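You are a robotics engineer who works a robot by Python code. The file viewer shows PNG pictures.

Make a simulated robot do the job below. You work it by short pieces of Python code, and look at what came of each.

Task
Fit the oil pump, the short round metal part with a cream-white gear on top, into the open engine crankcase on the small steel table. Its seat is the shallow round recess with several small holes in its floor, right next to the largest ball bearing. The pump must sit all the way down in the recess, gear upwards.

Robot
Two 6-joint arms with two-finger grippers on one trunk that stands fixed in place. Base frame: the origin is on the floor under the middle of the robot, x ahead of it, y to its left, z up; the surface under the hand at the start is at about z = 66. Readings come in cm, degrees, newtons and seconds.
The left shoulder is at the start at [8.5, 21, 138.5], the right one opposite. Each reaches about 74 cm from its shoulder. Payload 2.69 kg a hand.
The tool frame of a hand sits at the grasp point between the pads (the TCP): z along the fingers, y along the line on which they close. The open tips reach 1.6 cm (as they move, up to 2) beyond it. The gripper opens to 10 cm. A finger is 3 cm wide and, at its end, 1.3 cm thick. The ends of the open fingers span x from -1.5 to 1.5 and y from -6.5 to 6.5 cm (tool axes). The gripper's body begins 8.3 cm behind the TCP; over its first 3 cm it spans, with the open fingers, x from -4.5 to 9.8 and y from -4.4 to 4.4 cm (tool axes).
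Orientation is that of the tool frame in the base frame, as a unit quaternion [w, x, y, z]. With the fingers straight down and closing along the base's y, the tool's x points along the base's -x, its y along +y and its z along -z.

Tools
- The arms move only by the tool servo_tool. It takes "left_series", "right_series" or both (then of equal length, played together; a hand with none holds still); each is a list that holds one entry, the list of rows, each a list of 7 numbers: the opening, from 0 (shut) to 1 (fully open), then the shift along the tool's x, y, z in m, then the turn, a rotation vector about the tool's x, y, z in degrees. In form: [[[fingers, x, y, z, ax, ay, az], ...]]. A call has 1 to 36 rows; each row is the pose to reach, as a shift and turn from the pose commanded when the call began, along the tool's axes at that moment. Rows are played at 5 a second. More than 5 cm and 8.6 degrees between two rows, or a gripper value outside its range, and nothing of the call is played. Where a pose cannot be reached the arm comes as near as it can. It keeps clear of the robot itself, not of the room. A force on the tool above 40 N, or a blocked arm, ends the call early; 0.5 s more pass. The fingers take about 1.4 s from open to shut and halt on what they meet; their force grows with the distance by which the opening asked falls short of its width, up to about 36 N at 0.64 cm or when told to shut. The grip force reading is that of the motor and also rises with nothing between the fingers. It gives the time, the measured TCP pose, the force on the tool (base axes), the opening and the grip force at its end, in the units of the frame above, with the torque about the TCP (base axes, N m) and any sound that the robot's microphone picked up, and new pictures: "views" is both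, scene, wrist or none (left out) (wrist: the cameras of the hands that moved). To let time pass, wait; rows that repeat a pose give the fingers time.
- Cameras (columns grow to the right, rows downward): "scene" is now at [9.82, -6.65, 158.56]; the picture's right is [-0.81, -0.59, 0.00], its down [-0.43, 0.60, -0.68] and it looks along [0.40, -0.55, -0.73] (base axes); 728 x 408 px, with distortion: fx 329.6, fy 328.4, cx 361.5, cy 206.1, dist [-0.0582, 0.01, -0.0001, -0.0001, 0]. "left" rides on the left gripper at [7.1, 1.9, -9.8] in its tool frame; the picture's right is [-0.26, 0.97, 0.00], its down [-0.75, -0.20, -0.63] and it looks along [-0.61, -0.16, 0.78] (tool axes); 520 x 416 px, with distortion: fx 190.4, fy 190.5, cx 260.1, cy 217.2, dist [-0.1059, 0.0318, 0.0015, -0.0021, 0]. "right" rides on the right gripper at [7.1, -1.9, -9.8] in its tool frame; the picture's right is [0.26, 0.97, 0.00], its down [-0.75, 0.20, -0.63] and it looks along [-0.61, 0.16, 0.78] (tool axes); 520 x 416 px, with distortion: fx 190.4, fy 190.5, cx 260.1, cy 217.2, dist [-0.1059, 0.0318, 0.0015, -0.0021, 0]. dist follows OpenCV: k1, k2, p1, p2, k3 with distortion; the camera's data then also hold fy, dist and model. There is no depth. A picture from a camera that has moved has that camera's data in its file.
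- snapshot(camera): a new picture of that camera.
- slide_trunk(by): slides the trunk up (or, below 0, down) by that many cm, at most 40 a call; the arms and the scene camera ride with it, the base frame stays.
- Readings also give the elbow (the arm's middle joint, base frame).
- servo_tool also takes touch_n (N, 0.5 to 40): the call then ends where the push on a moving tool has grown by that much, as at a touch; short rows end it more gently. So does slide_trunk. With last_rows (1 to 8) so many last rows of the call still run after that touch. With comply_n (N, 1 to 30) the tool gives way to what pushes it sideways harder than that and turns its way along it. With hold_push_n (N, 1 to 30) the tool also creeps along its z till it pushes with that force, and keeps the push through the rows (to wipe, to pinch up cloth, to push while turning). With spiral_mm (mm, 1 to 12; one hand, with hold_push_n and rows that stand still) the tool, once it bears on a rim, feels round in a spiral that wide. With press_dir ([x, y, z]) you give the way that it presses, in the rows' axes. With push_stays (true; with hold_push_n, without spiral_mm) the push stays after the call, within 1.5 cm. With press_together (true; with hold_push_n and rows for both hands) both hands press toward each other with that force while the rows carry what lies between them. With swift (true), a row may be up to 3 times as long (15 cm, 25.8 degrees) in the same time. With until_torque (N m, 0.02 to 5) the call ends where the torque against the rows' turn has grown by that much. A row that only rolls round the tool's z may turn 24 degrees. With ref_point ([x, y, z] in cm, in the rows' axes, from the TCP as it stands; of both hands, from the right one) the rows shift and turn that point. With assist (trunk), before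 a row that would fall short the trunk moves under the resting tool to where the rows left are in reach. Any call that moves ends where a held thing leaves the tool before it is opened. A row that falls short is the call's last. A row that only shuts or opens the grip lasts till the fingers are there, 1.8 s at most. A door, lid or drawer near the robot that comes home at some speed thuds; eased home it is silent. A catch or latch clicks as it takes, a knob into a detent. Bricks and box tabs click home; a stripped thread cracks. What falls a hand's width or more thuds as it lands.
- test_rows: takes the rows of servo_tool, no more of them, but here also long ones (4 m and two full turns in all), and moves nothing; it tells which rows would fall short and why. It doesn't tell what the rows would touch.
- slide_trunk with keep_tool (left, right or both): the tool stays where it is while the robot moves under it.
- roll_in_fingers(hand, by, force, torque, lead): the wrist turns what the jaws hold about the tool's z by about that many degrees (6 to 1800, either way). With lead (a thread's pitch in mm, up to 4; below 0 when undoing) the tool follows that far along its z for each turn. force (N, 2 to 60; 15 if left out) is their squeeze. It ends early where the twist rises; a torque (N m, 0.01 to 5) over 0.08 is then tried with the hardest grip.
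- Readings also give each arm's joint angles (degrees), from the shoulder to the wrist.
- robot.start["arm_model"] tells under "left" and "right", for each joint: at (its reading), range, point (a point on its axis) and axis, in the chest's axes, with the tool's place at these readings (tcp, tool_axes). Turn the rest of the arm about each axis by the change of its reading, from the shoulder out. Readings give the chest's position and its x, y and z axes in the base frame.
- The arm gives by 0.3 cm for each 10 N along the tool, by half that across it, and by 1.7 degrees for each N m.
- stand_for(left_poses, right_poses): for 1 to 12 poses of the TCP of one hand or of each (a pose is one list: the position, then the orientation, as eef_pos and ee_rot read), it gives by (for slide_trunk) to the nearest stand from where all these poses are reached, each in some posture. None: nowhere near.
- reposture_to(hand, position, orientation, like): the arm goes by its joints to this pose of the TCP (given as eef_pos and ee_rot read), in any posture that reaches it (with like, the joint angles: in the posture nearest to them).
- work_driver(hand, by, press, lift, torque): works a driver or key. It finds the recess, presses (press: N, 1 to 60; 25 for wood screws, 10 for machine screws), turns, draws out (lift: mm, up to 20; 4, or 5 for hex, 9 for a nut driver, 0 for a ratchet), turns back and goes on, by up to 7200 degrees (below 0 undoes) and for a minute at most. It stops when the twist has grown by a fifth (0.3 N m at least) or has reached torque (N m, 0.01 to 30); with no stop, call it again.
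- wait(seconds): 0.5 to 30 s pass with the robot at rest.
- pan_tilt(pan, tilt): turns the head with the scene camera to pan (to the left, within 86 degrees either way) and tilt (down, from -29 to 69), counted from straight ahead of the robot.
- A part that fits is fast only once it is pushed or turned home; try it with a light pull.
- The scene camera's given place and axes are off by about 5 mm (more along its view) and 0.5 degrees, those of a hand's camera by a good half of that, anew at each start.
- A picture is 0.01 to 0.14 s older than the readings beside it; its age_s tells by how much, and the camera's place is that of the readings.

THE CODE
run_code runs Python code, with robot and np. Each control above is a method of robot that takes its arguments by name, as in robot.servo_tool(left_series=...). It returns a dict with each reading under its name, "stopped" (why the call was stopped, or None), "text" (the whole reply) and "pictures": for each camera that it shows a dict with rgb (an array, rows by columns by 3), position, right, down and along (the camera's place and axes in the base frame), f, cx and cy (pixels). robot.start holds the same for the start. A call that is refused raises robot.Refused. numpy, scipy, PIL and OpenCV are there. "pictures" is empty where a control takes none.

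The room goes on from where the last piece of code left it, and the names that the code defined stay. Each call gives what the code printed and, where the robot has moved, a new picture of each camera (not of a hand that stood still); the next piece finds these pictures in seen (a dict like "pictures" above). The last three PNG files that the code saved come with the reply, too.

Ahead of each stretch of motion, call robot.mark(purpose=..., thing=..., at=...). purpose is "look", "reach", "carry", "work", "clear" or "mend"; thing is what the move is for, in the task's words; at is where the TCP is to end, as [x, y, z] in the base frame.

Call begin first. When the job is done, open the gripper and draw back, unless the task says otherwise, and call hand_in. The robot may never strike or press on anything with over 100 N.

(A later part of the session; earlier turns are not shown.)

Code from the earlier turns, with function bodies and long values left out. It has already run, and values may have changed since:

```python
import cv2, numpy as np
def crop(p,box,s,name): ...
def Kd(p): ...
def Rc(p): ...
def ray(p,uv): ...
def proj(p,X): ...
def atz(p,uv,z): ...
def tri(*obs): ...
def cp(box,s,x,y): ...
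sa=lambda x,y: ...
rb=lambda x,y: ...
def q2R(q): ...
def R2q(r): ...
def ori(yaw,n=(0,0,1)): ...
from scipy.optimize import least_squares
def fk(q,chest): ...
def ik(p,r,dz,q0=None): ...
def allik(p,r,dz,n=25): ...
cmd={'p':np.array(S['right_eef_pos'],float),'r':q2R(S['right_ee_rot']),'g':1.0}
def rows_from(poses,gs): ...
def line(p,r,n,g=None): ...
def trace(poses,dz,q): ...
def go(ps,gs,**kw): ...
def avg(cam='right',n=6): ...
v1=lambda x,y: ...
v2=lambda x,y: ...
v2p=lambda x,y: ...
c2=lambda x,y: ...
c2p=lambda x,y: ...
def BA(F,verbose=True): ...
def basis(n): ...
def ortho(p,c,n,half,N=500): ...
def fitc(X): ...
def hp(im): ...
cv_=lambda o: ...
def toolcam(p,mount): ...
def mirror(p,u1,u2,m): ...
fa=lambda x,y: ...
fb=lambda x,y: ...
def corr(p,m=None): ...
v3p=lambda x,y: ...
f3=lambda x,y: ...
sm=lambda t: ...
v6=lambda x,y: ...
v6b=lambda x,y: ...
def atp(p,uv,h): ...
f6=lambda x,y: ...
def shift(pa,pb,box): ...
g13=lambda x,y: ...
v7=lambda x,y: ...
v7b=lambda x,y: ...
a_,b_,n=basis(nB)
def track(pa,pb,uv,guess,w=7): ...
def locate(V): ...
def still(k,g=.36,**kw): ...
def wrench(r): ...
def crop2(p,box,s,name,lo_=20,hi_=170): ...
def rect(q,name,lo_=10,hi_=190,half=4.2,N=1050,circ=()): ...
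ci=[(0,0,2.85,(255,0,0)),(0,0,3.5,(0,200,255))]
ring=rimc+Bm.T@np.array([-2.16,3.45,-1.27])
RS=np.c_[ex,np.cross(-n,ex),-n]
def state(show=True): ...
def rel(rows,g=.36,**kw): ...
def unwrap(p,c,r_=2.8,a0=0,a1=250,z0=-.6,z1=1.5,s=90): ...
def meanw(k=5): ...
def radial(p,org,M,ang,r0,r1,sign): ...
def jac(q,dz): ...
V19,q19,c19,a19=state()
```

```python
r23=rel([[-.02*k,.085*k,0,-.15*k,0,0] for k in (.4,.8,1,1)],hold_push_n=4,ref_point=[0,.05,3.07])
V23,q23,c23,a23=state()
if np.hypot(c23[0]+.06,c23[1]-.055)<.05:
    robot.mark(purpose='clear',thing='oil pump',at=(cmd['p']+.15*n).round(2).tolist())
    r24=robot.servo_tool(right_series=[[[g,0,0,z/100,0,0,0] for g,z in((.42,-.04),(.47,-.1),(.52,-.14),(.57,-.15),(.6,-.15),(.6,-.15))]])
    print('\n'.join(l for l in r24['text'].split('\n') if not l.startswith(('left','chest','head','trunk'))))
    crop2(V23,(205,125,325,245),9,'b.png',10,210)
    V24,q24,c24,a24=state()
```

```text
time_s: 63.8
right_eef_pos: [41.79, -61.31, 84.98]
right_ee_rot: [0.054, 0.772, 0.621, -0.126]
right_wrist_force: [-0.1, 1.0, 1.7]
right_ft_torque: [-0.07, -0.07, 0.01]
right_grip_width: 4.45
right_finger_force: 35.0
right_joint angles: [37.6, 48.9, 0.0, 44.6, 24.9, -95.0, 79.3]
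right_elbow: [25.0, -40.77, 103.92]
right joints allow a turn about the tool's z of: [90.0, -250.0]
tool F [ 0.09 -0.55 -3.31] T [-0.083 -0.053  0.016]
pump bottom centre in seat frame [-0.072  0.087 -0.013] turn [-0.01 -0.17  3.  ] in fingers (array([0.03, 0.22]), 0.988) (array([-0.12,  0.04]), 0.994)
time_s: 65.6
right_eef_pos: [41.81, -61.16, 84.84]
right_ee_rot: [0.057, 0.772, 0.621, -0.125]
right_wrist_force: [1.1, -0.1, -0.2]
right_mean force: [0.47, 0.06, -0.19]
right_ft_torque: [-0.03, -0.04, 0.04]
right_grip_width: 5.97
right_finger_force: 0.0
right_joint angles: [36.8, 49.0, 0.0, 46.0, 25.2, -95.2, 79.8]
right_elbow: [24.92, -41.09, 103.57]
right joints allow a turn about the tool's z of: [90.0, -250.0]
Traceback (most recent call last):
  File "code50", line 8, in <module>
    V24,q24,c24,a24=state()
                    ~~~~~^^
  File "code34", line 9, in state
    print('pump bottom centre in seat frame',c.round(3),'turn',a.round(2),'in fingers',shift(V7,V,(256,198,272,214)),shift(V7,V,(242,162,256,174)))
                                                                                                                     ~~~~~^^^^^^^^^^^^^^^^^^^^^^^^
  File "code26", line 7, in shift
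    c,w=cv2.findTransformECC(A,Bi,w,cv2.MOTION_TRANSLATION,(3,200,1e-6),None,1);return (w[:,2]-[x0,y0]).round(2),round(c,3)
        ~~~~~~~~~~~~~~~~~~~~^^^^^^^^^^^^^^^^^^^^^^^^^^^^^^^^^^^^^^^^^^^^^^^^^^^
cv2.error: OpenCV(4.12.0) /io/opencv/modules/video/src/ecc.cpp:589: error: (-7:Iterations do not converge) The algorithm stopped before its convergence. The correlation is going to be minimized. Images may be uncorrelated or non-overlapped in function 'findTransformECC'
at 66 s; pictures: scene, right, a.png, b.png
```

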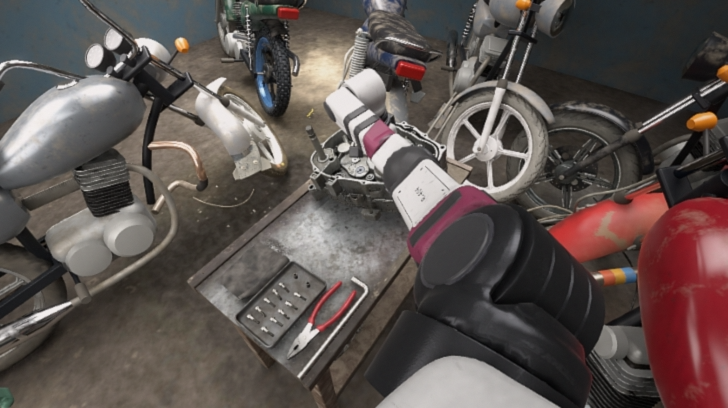

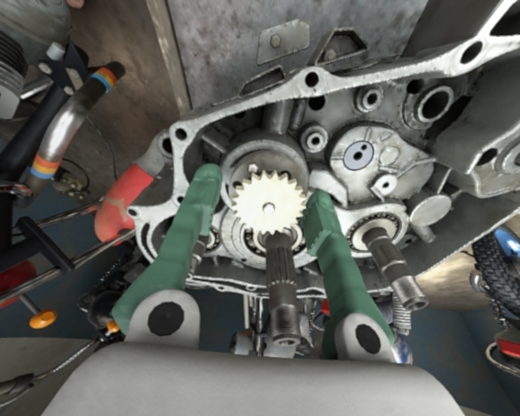

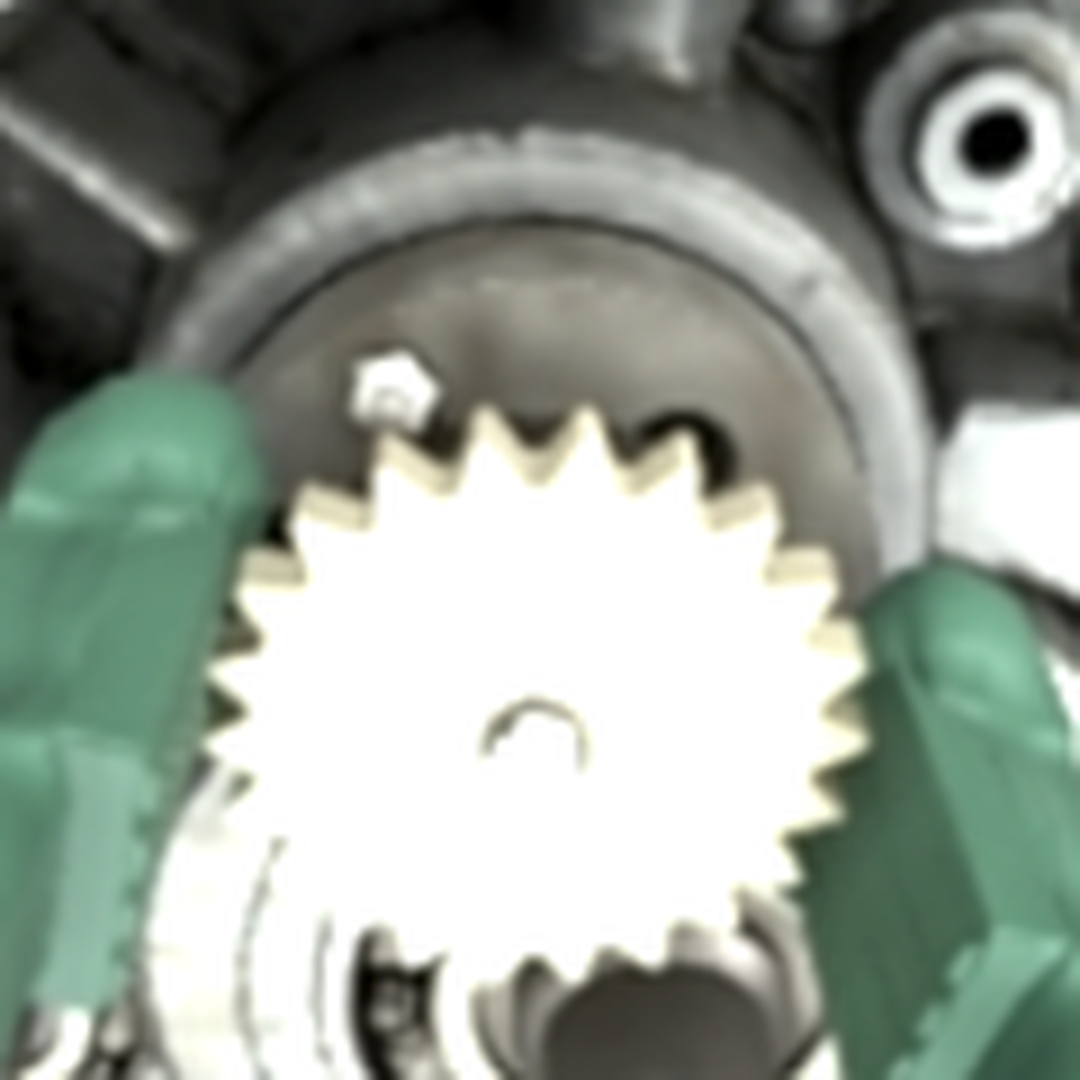

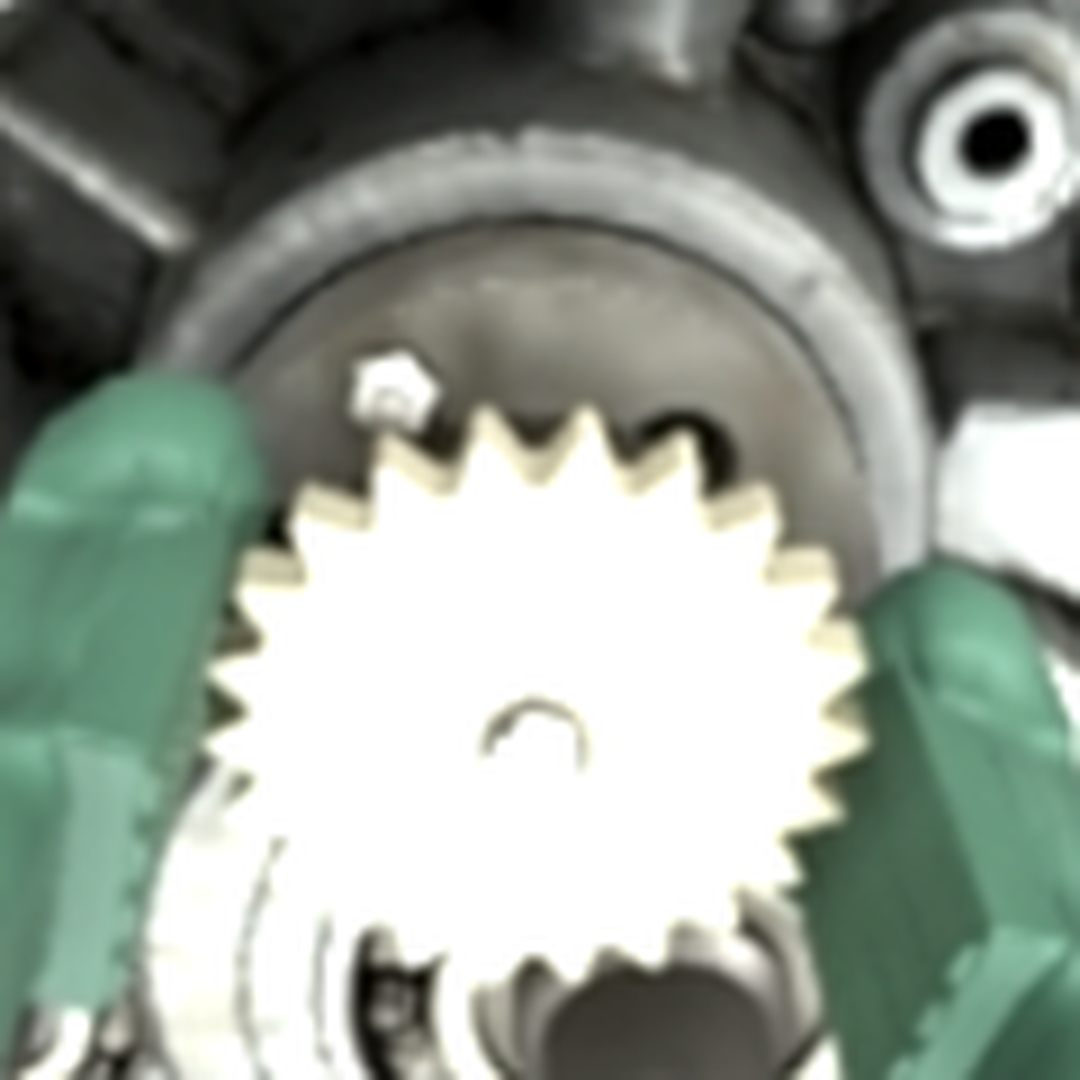

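```python
V24=avg();q24=locate(V24)
crop2(V24,(205,125,325,245),9,'a.png',10,210)
rect(q24,'b.png',circ=ci)
def gearpose(q,ref=None):
    ref=q19 if ref is None else ref
    N=400;half=3.2
    f=lambda p:np.clip(ortho(p,ring+2.81*n,n,half,N).astype(np.float32).mean(2),170,240)
    A,B=f(ref),f(q)
    g=(np.arange(N)+.5)/N*2*half-half;mask=(np.hypot(g[None],g[:,None])<2.7).astype(np.uint8)
    W=np.eye(2,3,dtype=np.float32)
    for k in (21,9,3): c,W=cv2.findTransformECC(A,B,W,cv2.MOTION_AFFINE,(3,300,1e-7),mask,k)
    d=(W@[N/2,N/2,1]-N/2)*2*half/N
    print('gear vs pressed pose: shift a,b',np.round([d[0],-d[1]],3),'lin',W[:,:2].round(4).tolist(),'corr',round(c,3))
gearpose(q23);gearpose(q24)
rect(q23,'c.png',circ=ci)
```

```text
9 pts rms 0.05 tcp [ 41.81 -61.42  84.94] seat in tool [0.02 0.01 3.07] n [-0.005  0.005 -1.   ]
gear vs pressed pose: shift a,b [ 0.052 -0.009] lin [[1.000599980354309, -0.004999999888241291], [0.0, 0.9955999851226807]] corr 0.998
gear vs pressed pose: shift a,b [0.334 0.078] lin [[1.0108000040054321, -0.006500000134110451], [0.01080000028014183, 0.9939000010490417]] corr 0.885
at 66 s; pictures: a.png, b.png, c.png
```

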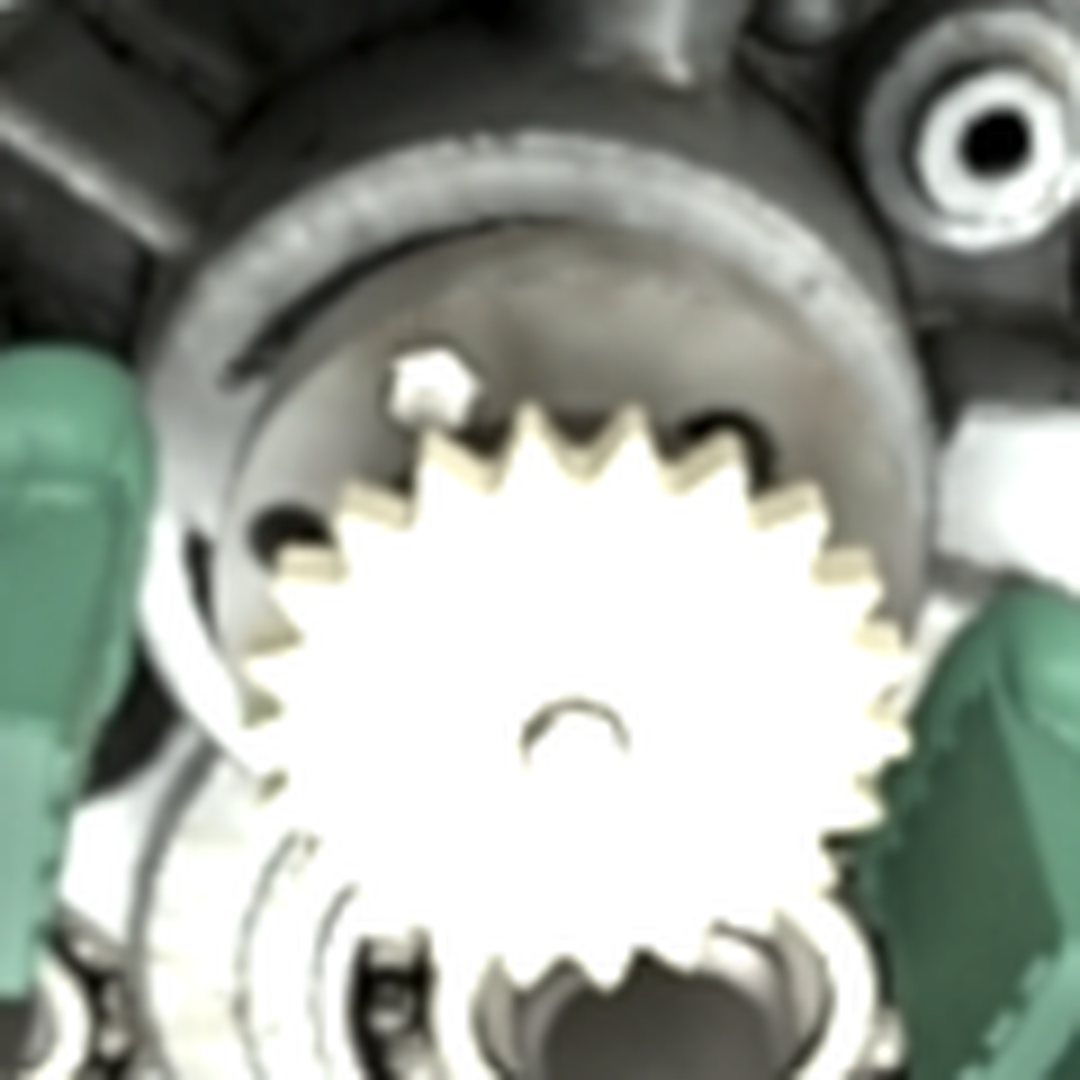

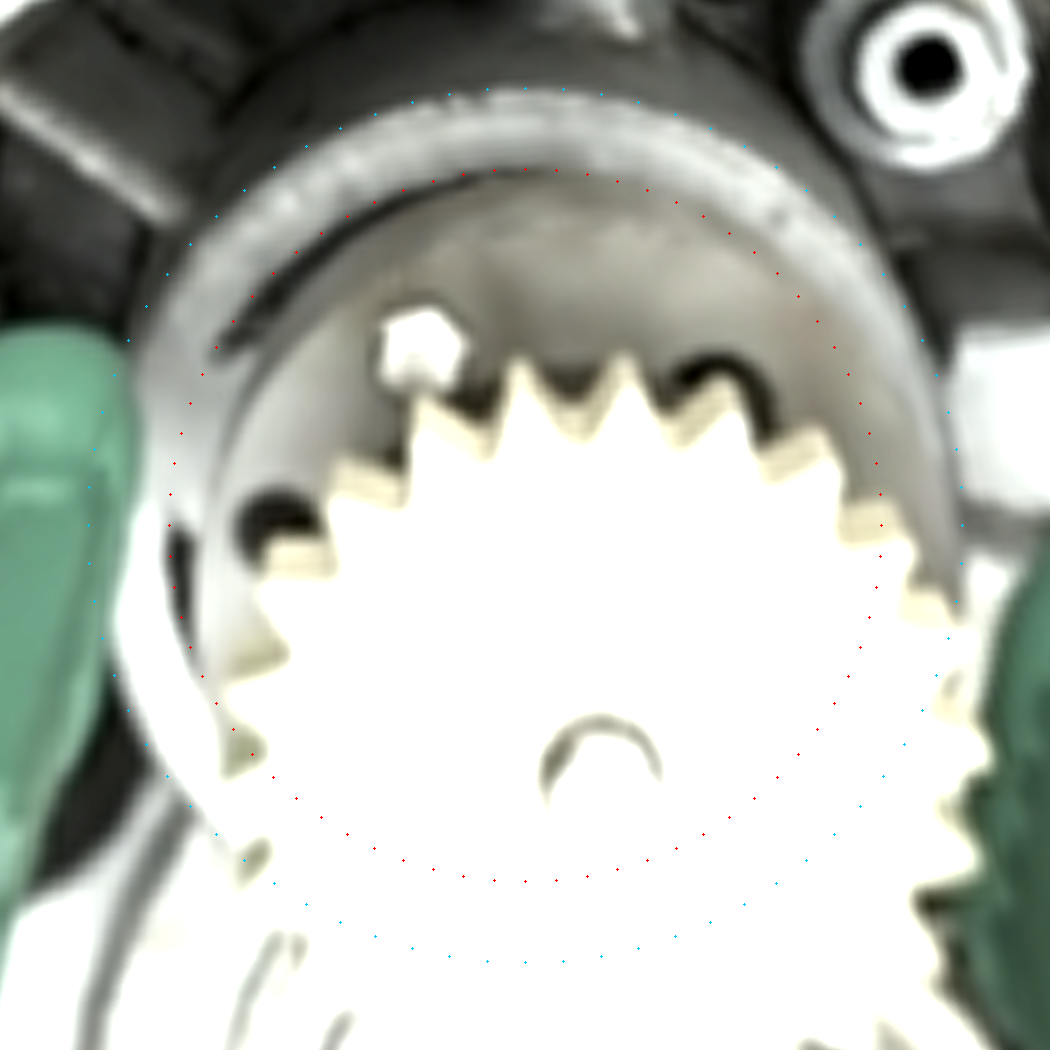

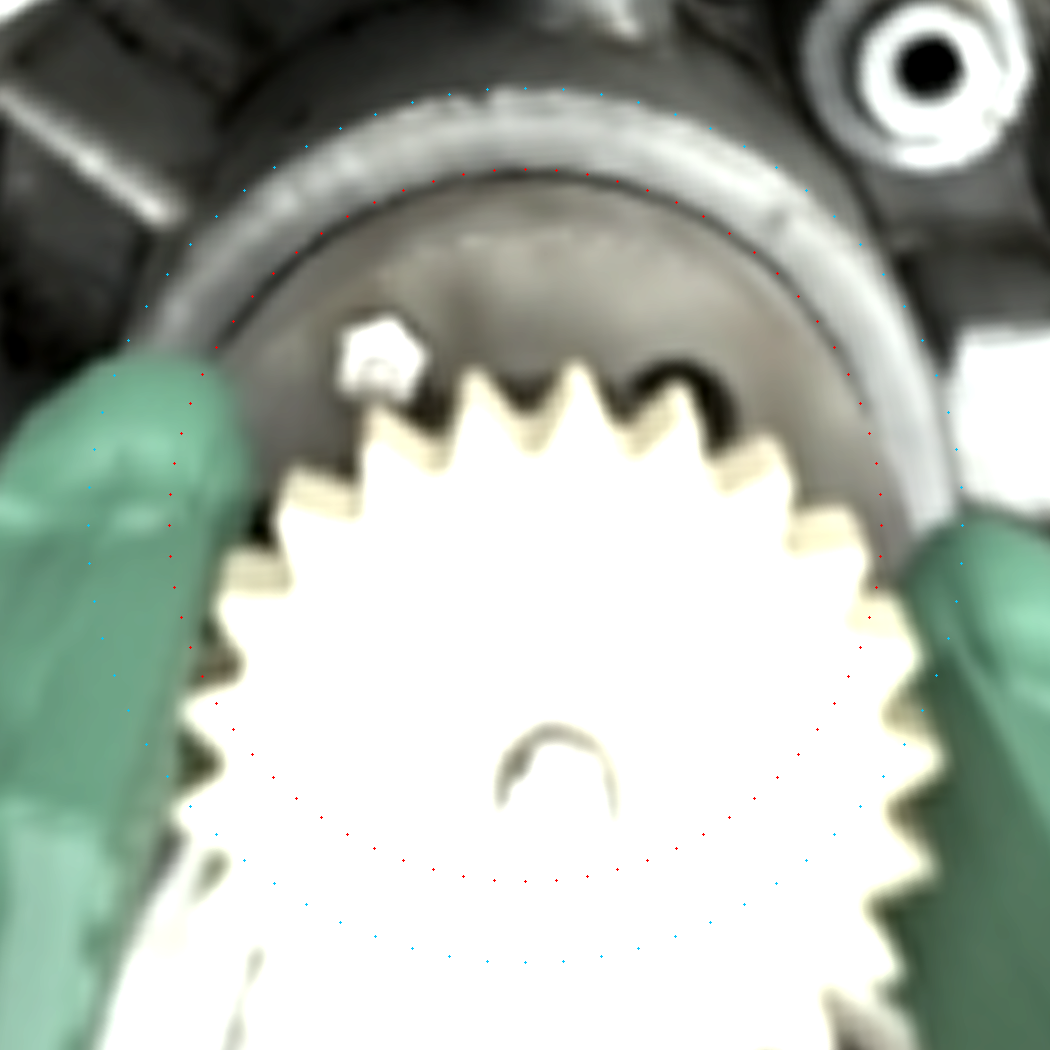

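```python
robot.mark(purpose='mend',thing='oil pump',at=(np.array(r24['right_eef_pos'])+.33*n).round(2).tolist())
r25=rel([[0,0,z,0,0,0] for z in (-.15,-.3,-.35)],g=.6)
V25=avg();q25=locate(V25);gearpose(q25);gearpose(q25,q24)
crop2(V25,(205,125,325,245),9,'a.png',10,255)
```

```text
time_s: 66.3
right_eef_pos: [41.77, -61.15, 85.18]
right_ee_rot: [0.056, 0.772, 0.621, -0.124]
right_wrist_force: [0.3, -0.9, -0.5]
right_ft_torque: [-0.02, 0.0, -0.01]
right_grip_width: 5.97
right_finger_force: 0.1
right_joint angles: [36.4, 49.3, 0.0, 47.3, 25.6, -96.2, 80.2]
right_elbow: [24.9, -41.27, 103.45]
right joints allow a turn about the tool's z of: [90.0, -250.0]
tool F [-1.05  0.42 -0.78] T [-0.001 -0.019  0.012]
9 pts rms 0.04 tcp [ 41.81 -61.32  85.26] seat in tool [0.02 0.05 3.41] n [-0.005  0.005 -1.   ]
gear vs pressed pose: shift a,b [0.334 0.082] lin [[1.0140999555587769, -0.006200000178068876], [0.010700000450015068, 0.9973999857902527]] corr 0.873
gear vs pressed pose: shift a,b [-0.003 -0.002] lin [[1.007099986076355, 0.000699999975040555], [-0.0015999999595806003, 1.007599949836731]] corr 0.986
at 66 s; pictures: scene, right, a.png
```

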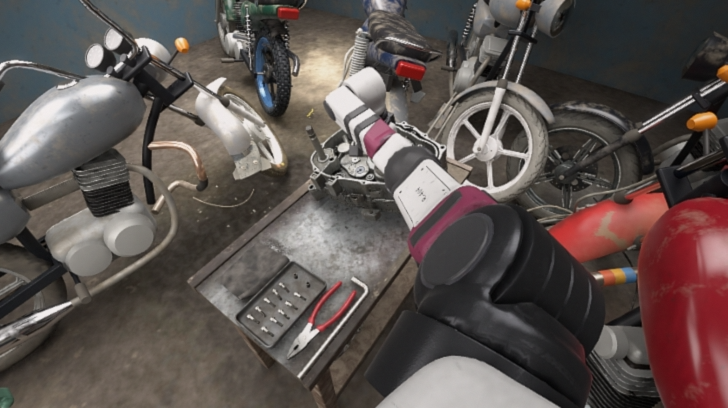

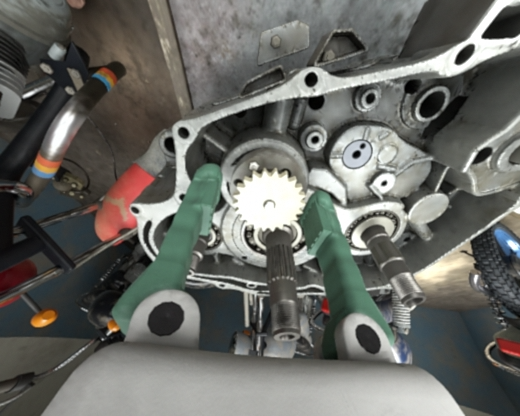

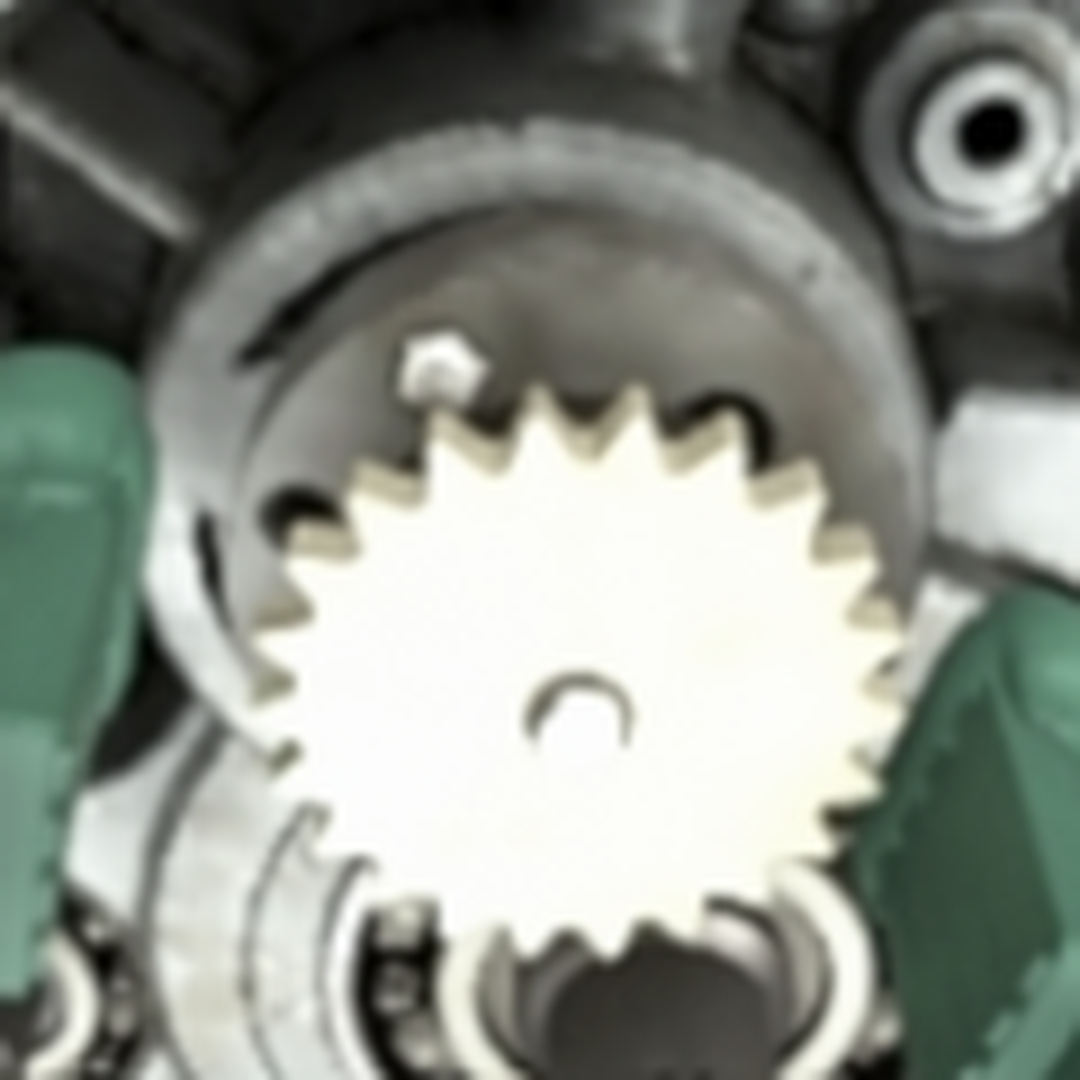

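```python
r26=robot.servo_tool(right_series=[[[g,0,0,0,0,0,0] for g in (.54,.48,.42,.42)]])
print('\n'.join(l for l in r26['text'].split('\n') if not l.startswith(('left','chest','head','trunk'))));wrench(r26)
V26=avg();q26=locate(V26);gearpose(q26)
crop2(V26,(205,125,325,245),9,'a.png',10,210);rect(q26,'b.png',circ=ci)
```

```text
time_s: 68.3
right_eef_pos: [41.78, -61.17, 85.18]
right_ee_rot: [0.055, 0.772, 0.62, -0.125]
right_wrist_force: [-0.4, 0.7, 0.0]
right_mean force: [0.02, -0.07, -0.14]
right_ft_torque: [0.01, 0.01, 0.02]
right_grip_width: 4.4
right_finger_force: 10.2
right_joint angles: [36.8, 49.3, 0.0, 46.7, 25.5, -96.1, 80.0]
right_elbow: [24.89, -40.93, 103.49]
right joints allow a turn about the tool's z of: [90.0, -250.0]
tool F [-0.42 -0.06 -1.29] T [ 0.006  0.006 -0.023]
10 pts rms 0.03 tcp [ 41.81 -61.35  85.26] seat in tool [0.04 0.05 3.4 ] n [-0.003  0.002 -1.   ]
gear vs pressed pose: shift a,b [0.13  0.196] lin [[1.0191999673843384, -0.04179999977350235], [0.05739999935030937, 1.0055999755859375]] corr 0.942
at 68 s; pictures: scene, right, a.png, b.png
```

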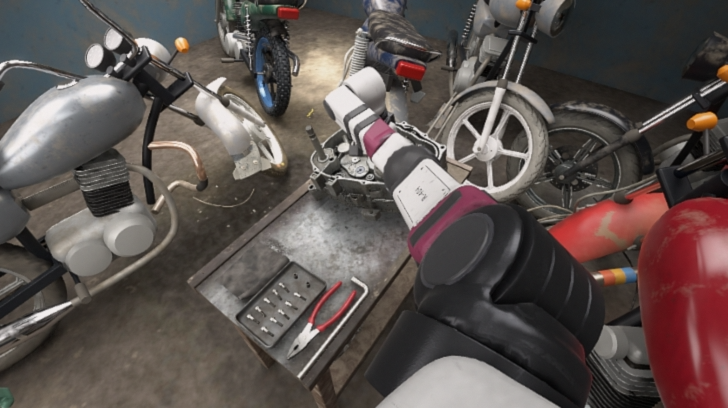

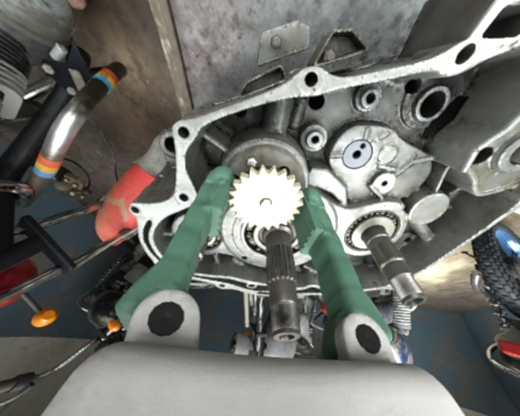

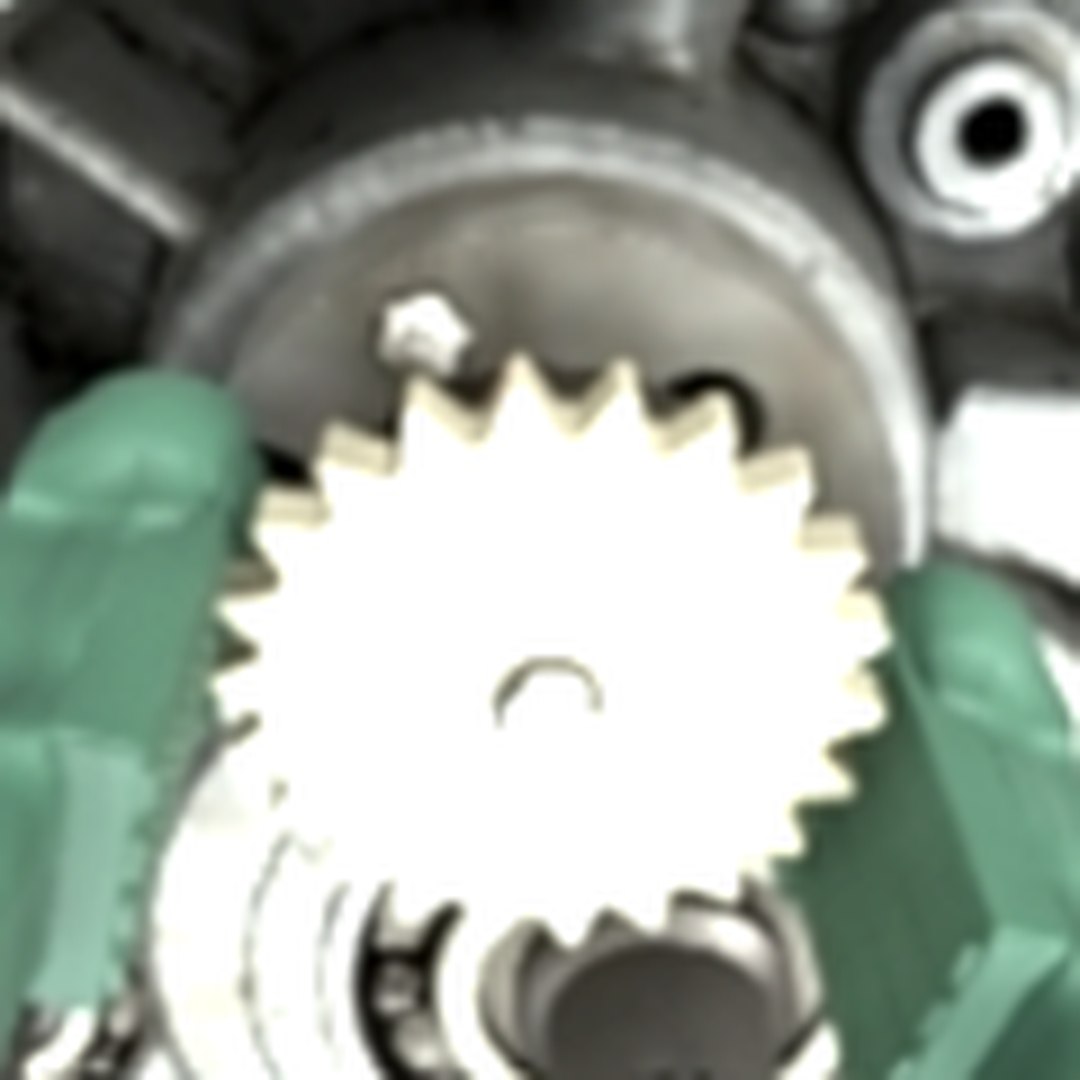

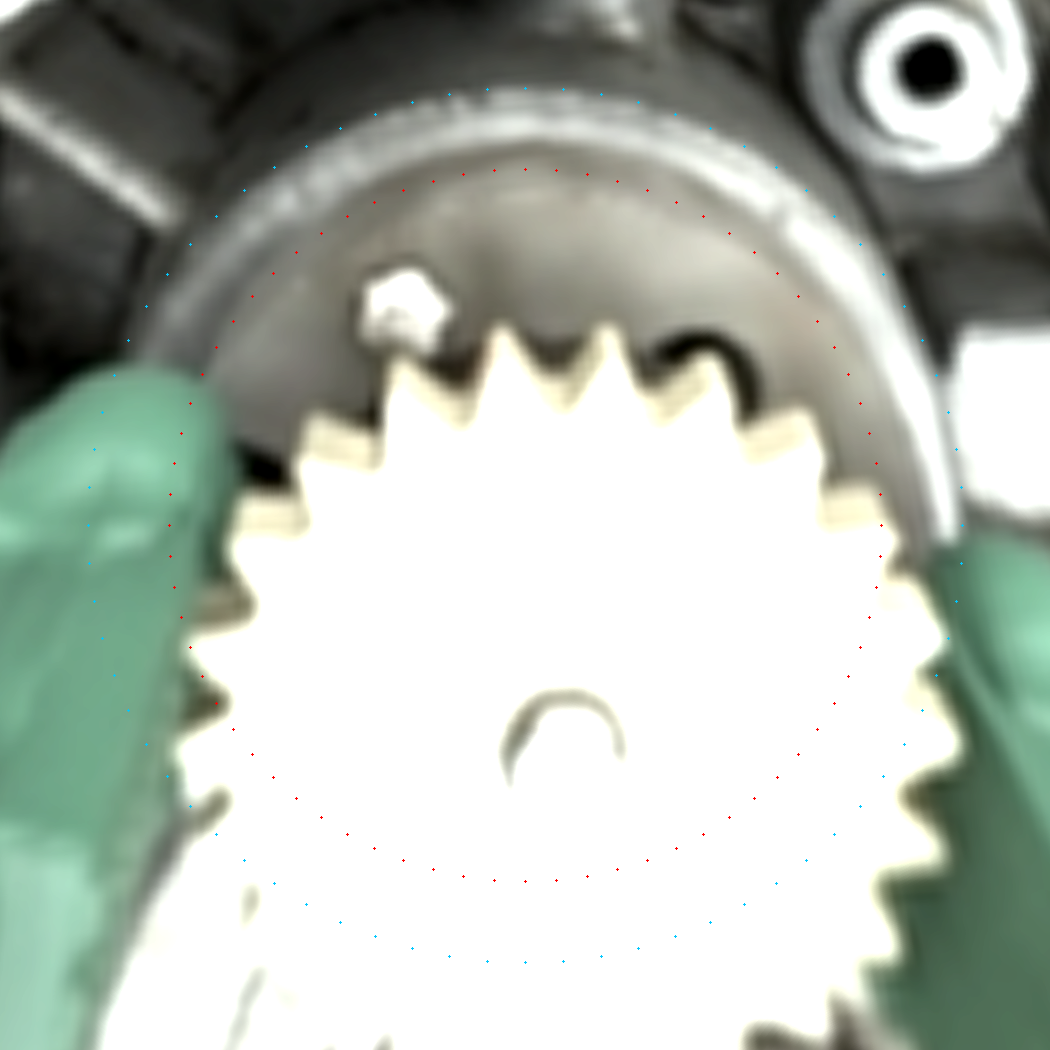

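```python
r27=rel([[-.25*k,-.1*k,0,0,0,-2.4*k] for k in (.2,.5,.8,1,1,1)],g=.42,hold_push_n=3,ref_point=[.2,.05,3.3])
V27=avg();q27=locate(V27);gearpose(q27)
crop2(V27,(205,125,325,245),9,'a.png',10,210)
```

```text
time_s: 69.6
right_eef_pos: [41.71, -61.26, 85.04]
right_ee_rot: [0.053, 0.759, 0.636, -0.125]
right_wrist_force: [1.8, 1.8, 2.6]
right_mean force: [0.87, 2.16, 2.44]
right_ft_torque: [0.01, 0.08, -0.05]
right_grip_width: 4.4
right_finger_force: 10.4
right_joint angles: [36.7, 49.4, 0.0, 45.9, 25.7, -95.2, 77.2]
right_elbow: [24.89, -40.93, 103.49]
right joints allow a turn about the tool's z of: [90.0, -250.0]
tool F [ 1.18  0.14 -4.42] T [ 0.091 -0.001  0.028]
10 pts rms 0.05 tcp [ 41.71 -61.49  85.1 ] seat in tool [0.14 0.1  3.2 ] n [-0.002  0.005 -1.   ]
gear vs pressed pose: shift a,b [0.014 0.234] lin [[1.0082999467849731, -0.0142000000923872], [0.016599999740719795, 0.9865999817848206]] corr 0.965
at 70 s; pictures: scene, a.png
```

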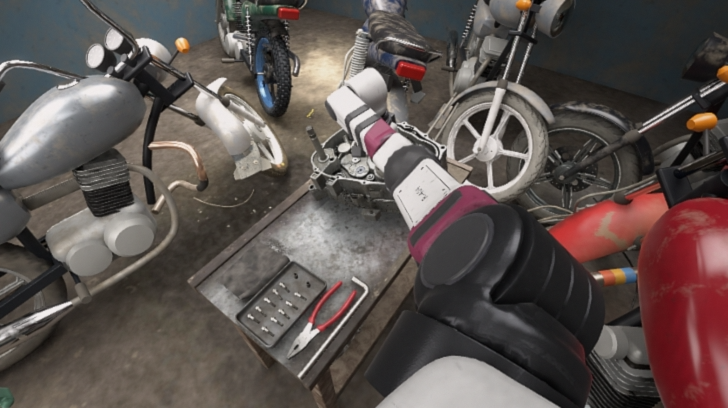

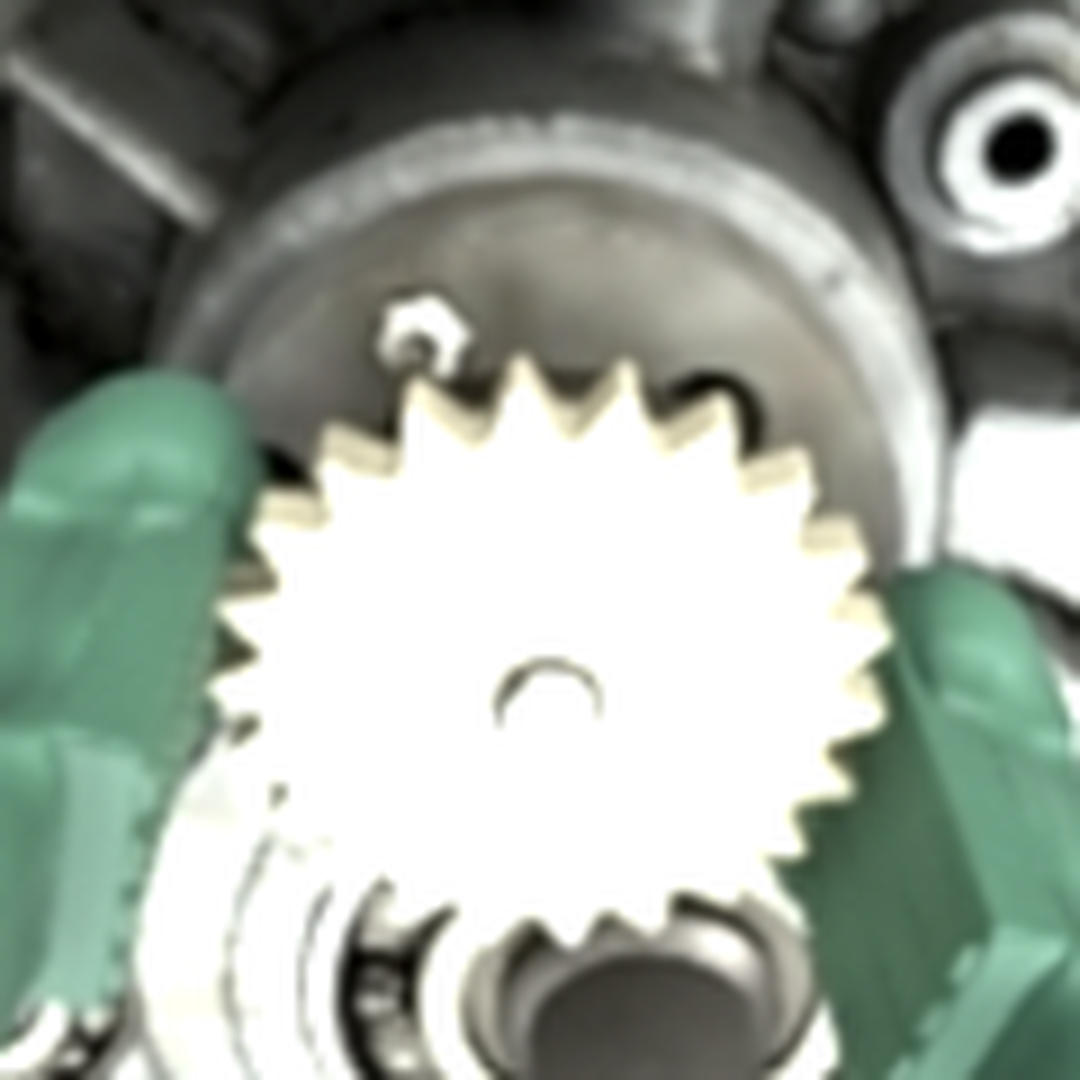

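```python
def basefit(q,sign=1,r0=2.7,r1=3.25):
    A=np.arange(-50,41,10);rr=radial(q,ring,RS,A,r0,r1,sign);print(rr)
    M=np.c_[np.cos(np.radians(A)),np.sin(np.radians(A))]
    c=least_squares(lambda c:M@c+2.79-rr,[0,0],loss='soft_l1',f_scale=.02).x-[0,.025];print('base offset from the recess centre',c.round(3));return c
c=basefit(q27,1,2.85,3.2)
assert np.hypot(*c)<.4
r28=rel([[-c[0]*k,-c[1]*k,0,.3*k,0,0] for k in (.25,.5,.75,1,1,1)],g=.42,hold_push_n=2.5,ref_point=[.2,.05,3.1])
V28=avg();q28=locate(V28);gearpose(q28)
crop2(V28,(205,125,325,245),9,'a.png',10,210);rect(q28,'b.png',circ=ci)
```

```text
[3.1  3.   3.02 3.02 3.05 3.05 3.06 3.03 2.99 2.99]
base offset from the recess centre [ 0.261 -0.047]
time_s: 71.0
right_eef_pos: [41.5, -61.56, 85.09]
right_ee_rot: [0.051, 0.76, 0.636, -0.125]
right_wrist_force: [0.5, 2.0, 1.3]
right_mean force: [0.53, 1.99, 1.61]
right_ft_torque: [0.04, 0.07, -0.06]
right_grip_width: 4.4
right_finger_force: 10.3
right_joint angles: [37.6, 49.5, 0.0, 44.2, 25.4, -94.7, 76.4]
right_elbow: [25.2, -41.11, 104.0]
right joints allow a turn about the tool's z of: [90.0, -240.0]
tool F [ 1.19 -0.1  -3.53] T [0.088 0.031 0.036]
10 pts rms 0.05 tcp [ 41.63 -61.74  85.16] seat in tool [0.4  0.15 3.19] n [-0.001  0.002 -1.   ]
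gear vs pressed pose: shift a,b [-0.07 -0.02] lin [[1.002500057220459, -0.0142000000923872], [0.018200000748038292, 0.9840999841690063]] corr 0.981
at 71 s; pictures: scene, a.png, b.png
```

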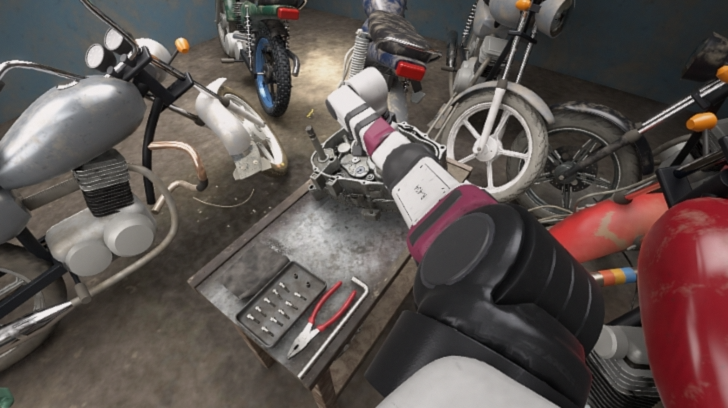

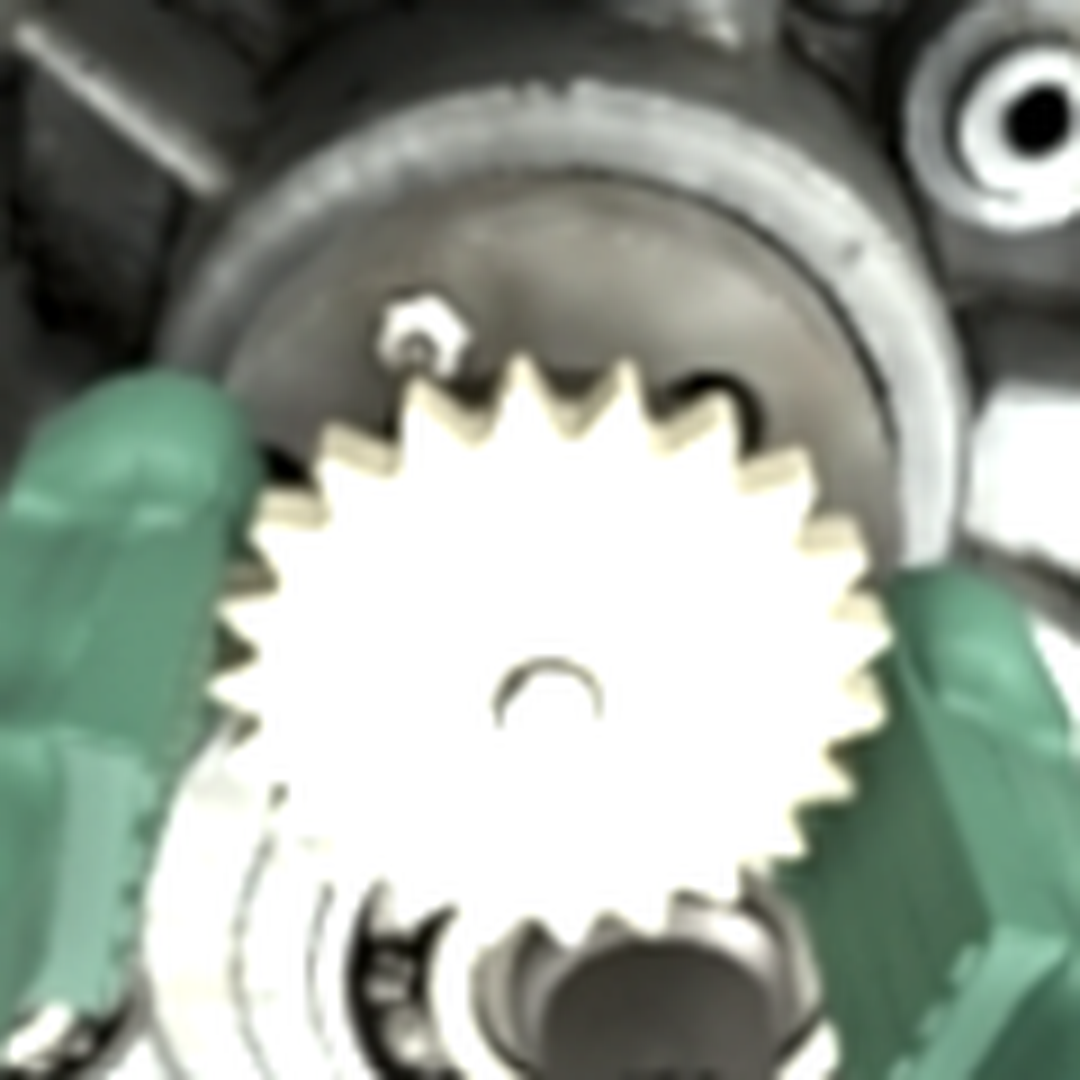

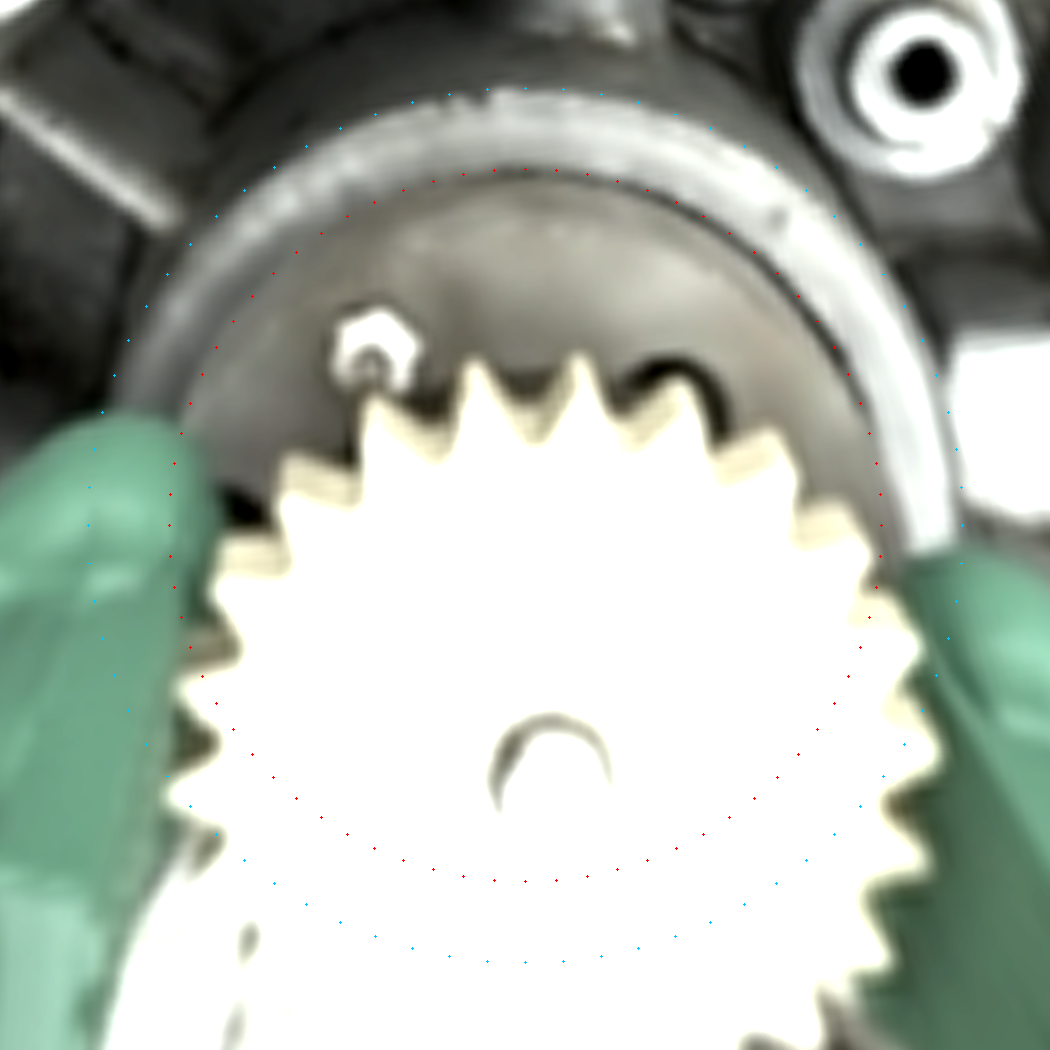

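```python
r29=rel([[-.0*k,.08*k,-.17*k,0,0,0] for k in (.4,.8,1,1)],g=.42)
V29=avg();q29=locate(V29);gearpose(q29)
crop2(V29,(205,125,325,245),9,'a.png',10,210)
```

```text
time_s: 71.9
right_eef_pos: [41.57, -61.88, 85.08]
right_ee_rot: [0.05, 0.76, 0.636, -0.125]
right_wrist_force: [0.4, 1.4, -0.7]
right_ft_torque: [0.0, -0.01, 0.0]
right_grip_width: 4.4
right_finger_force: 9.6
right_joint angles: [38.2, 49.5, 0.0, 43.2, 25.2, -94.5, 76.1]
right_elbow: [25.26, -40.78, 103.94]
right joints allow a turn about the tool's z of: [90.0, -240.0]
tool F [ 1.2   0.06 -1.15] T [-0.01   0.002  0.002]
10 pts rms 0.04 tcp [ 41.73 -61.91  85.19] seat in tool [0.55 0.03 3.19] n [ 0.001  0.    -1.   ]
gear vs pressed pose: shift a,b [ 0.017 -0.187] lin [[1.0088000297546387, -0.0215000007301569], [0.01720000058412552, 0.9815000295639038]] corr 0.987
at 72 s; pictures: scene, a.png
```

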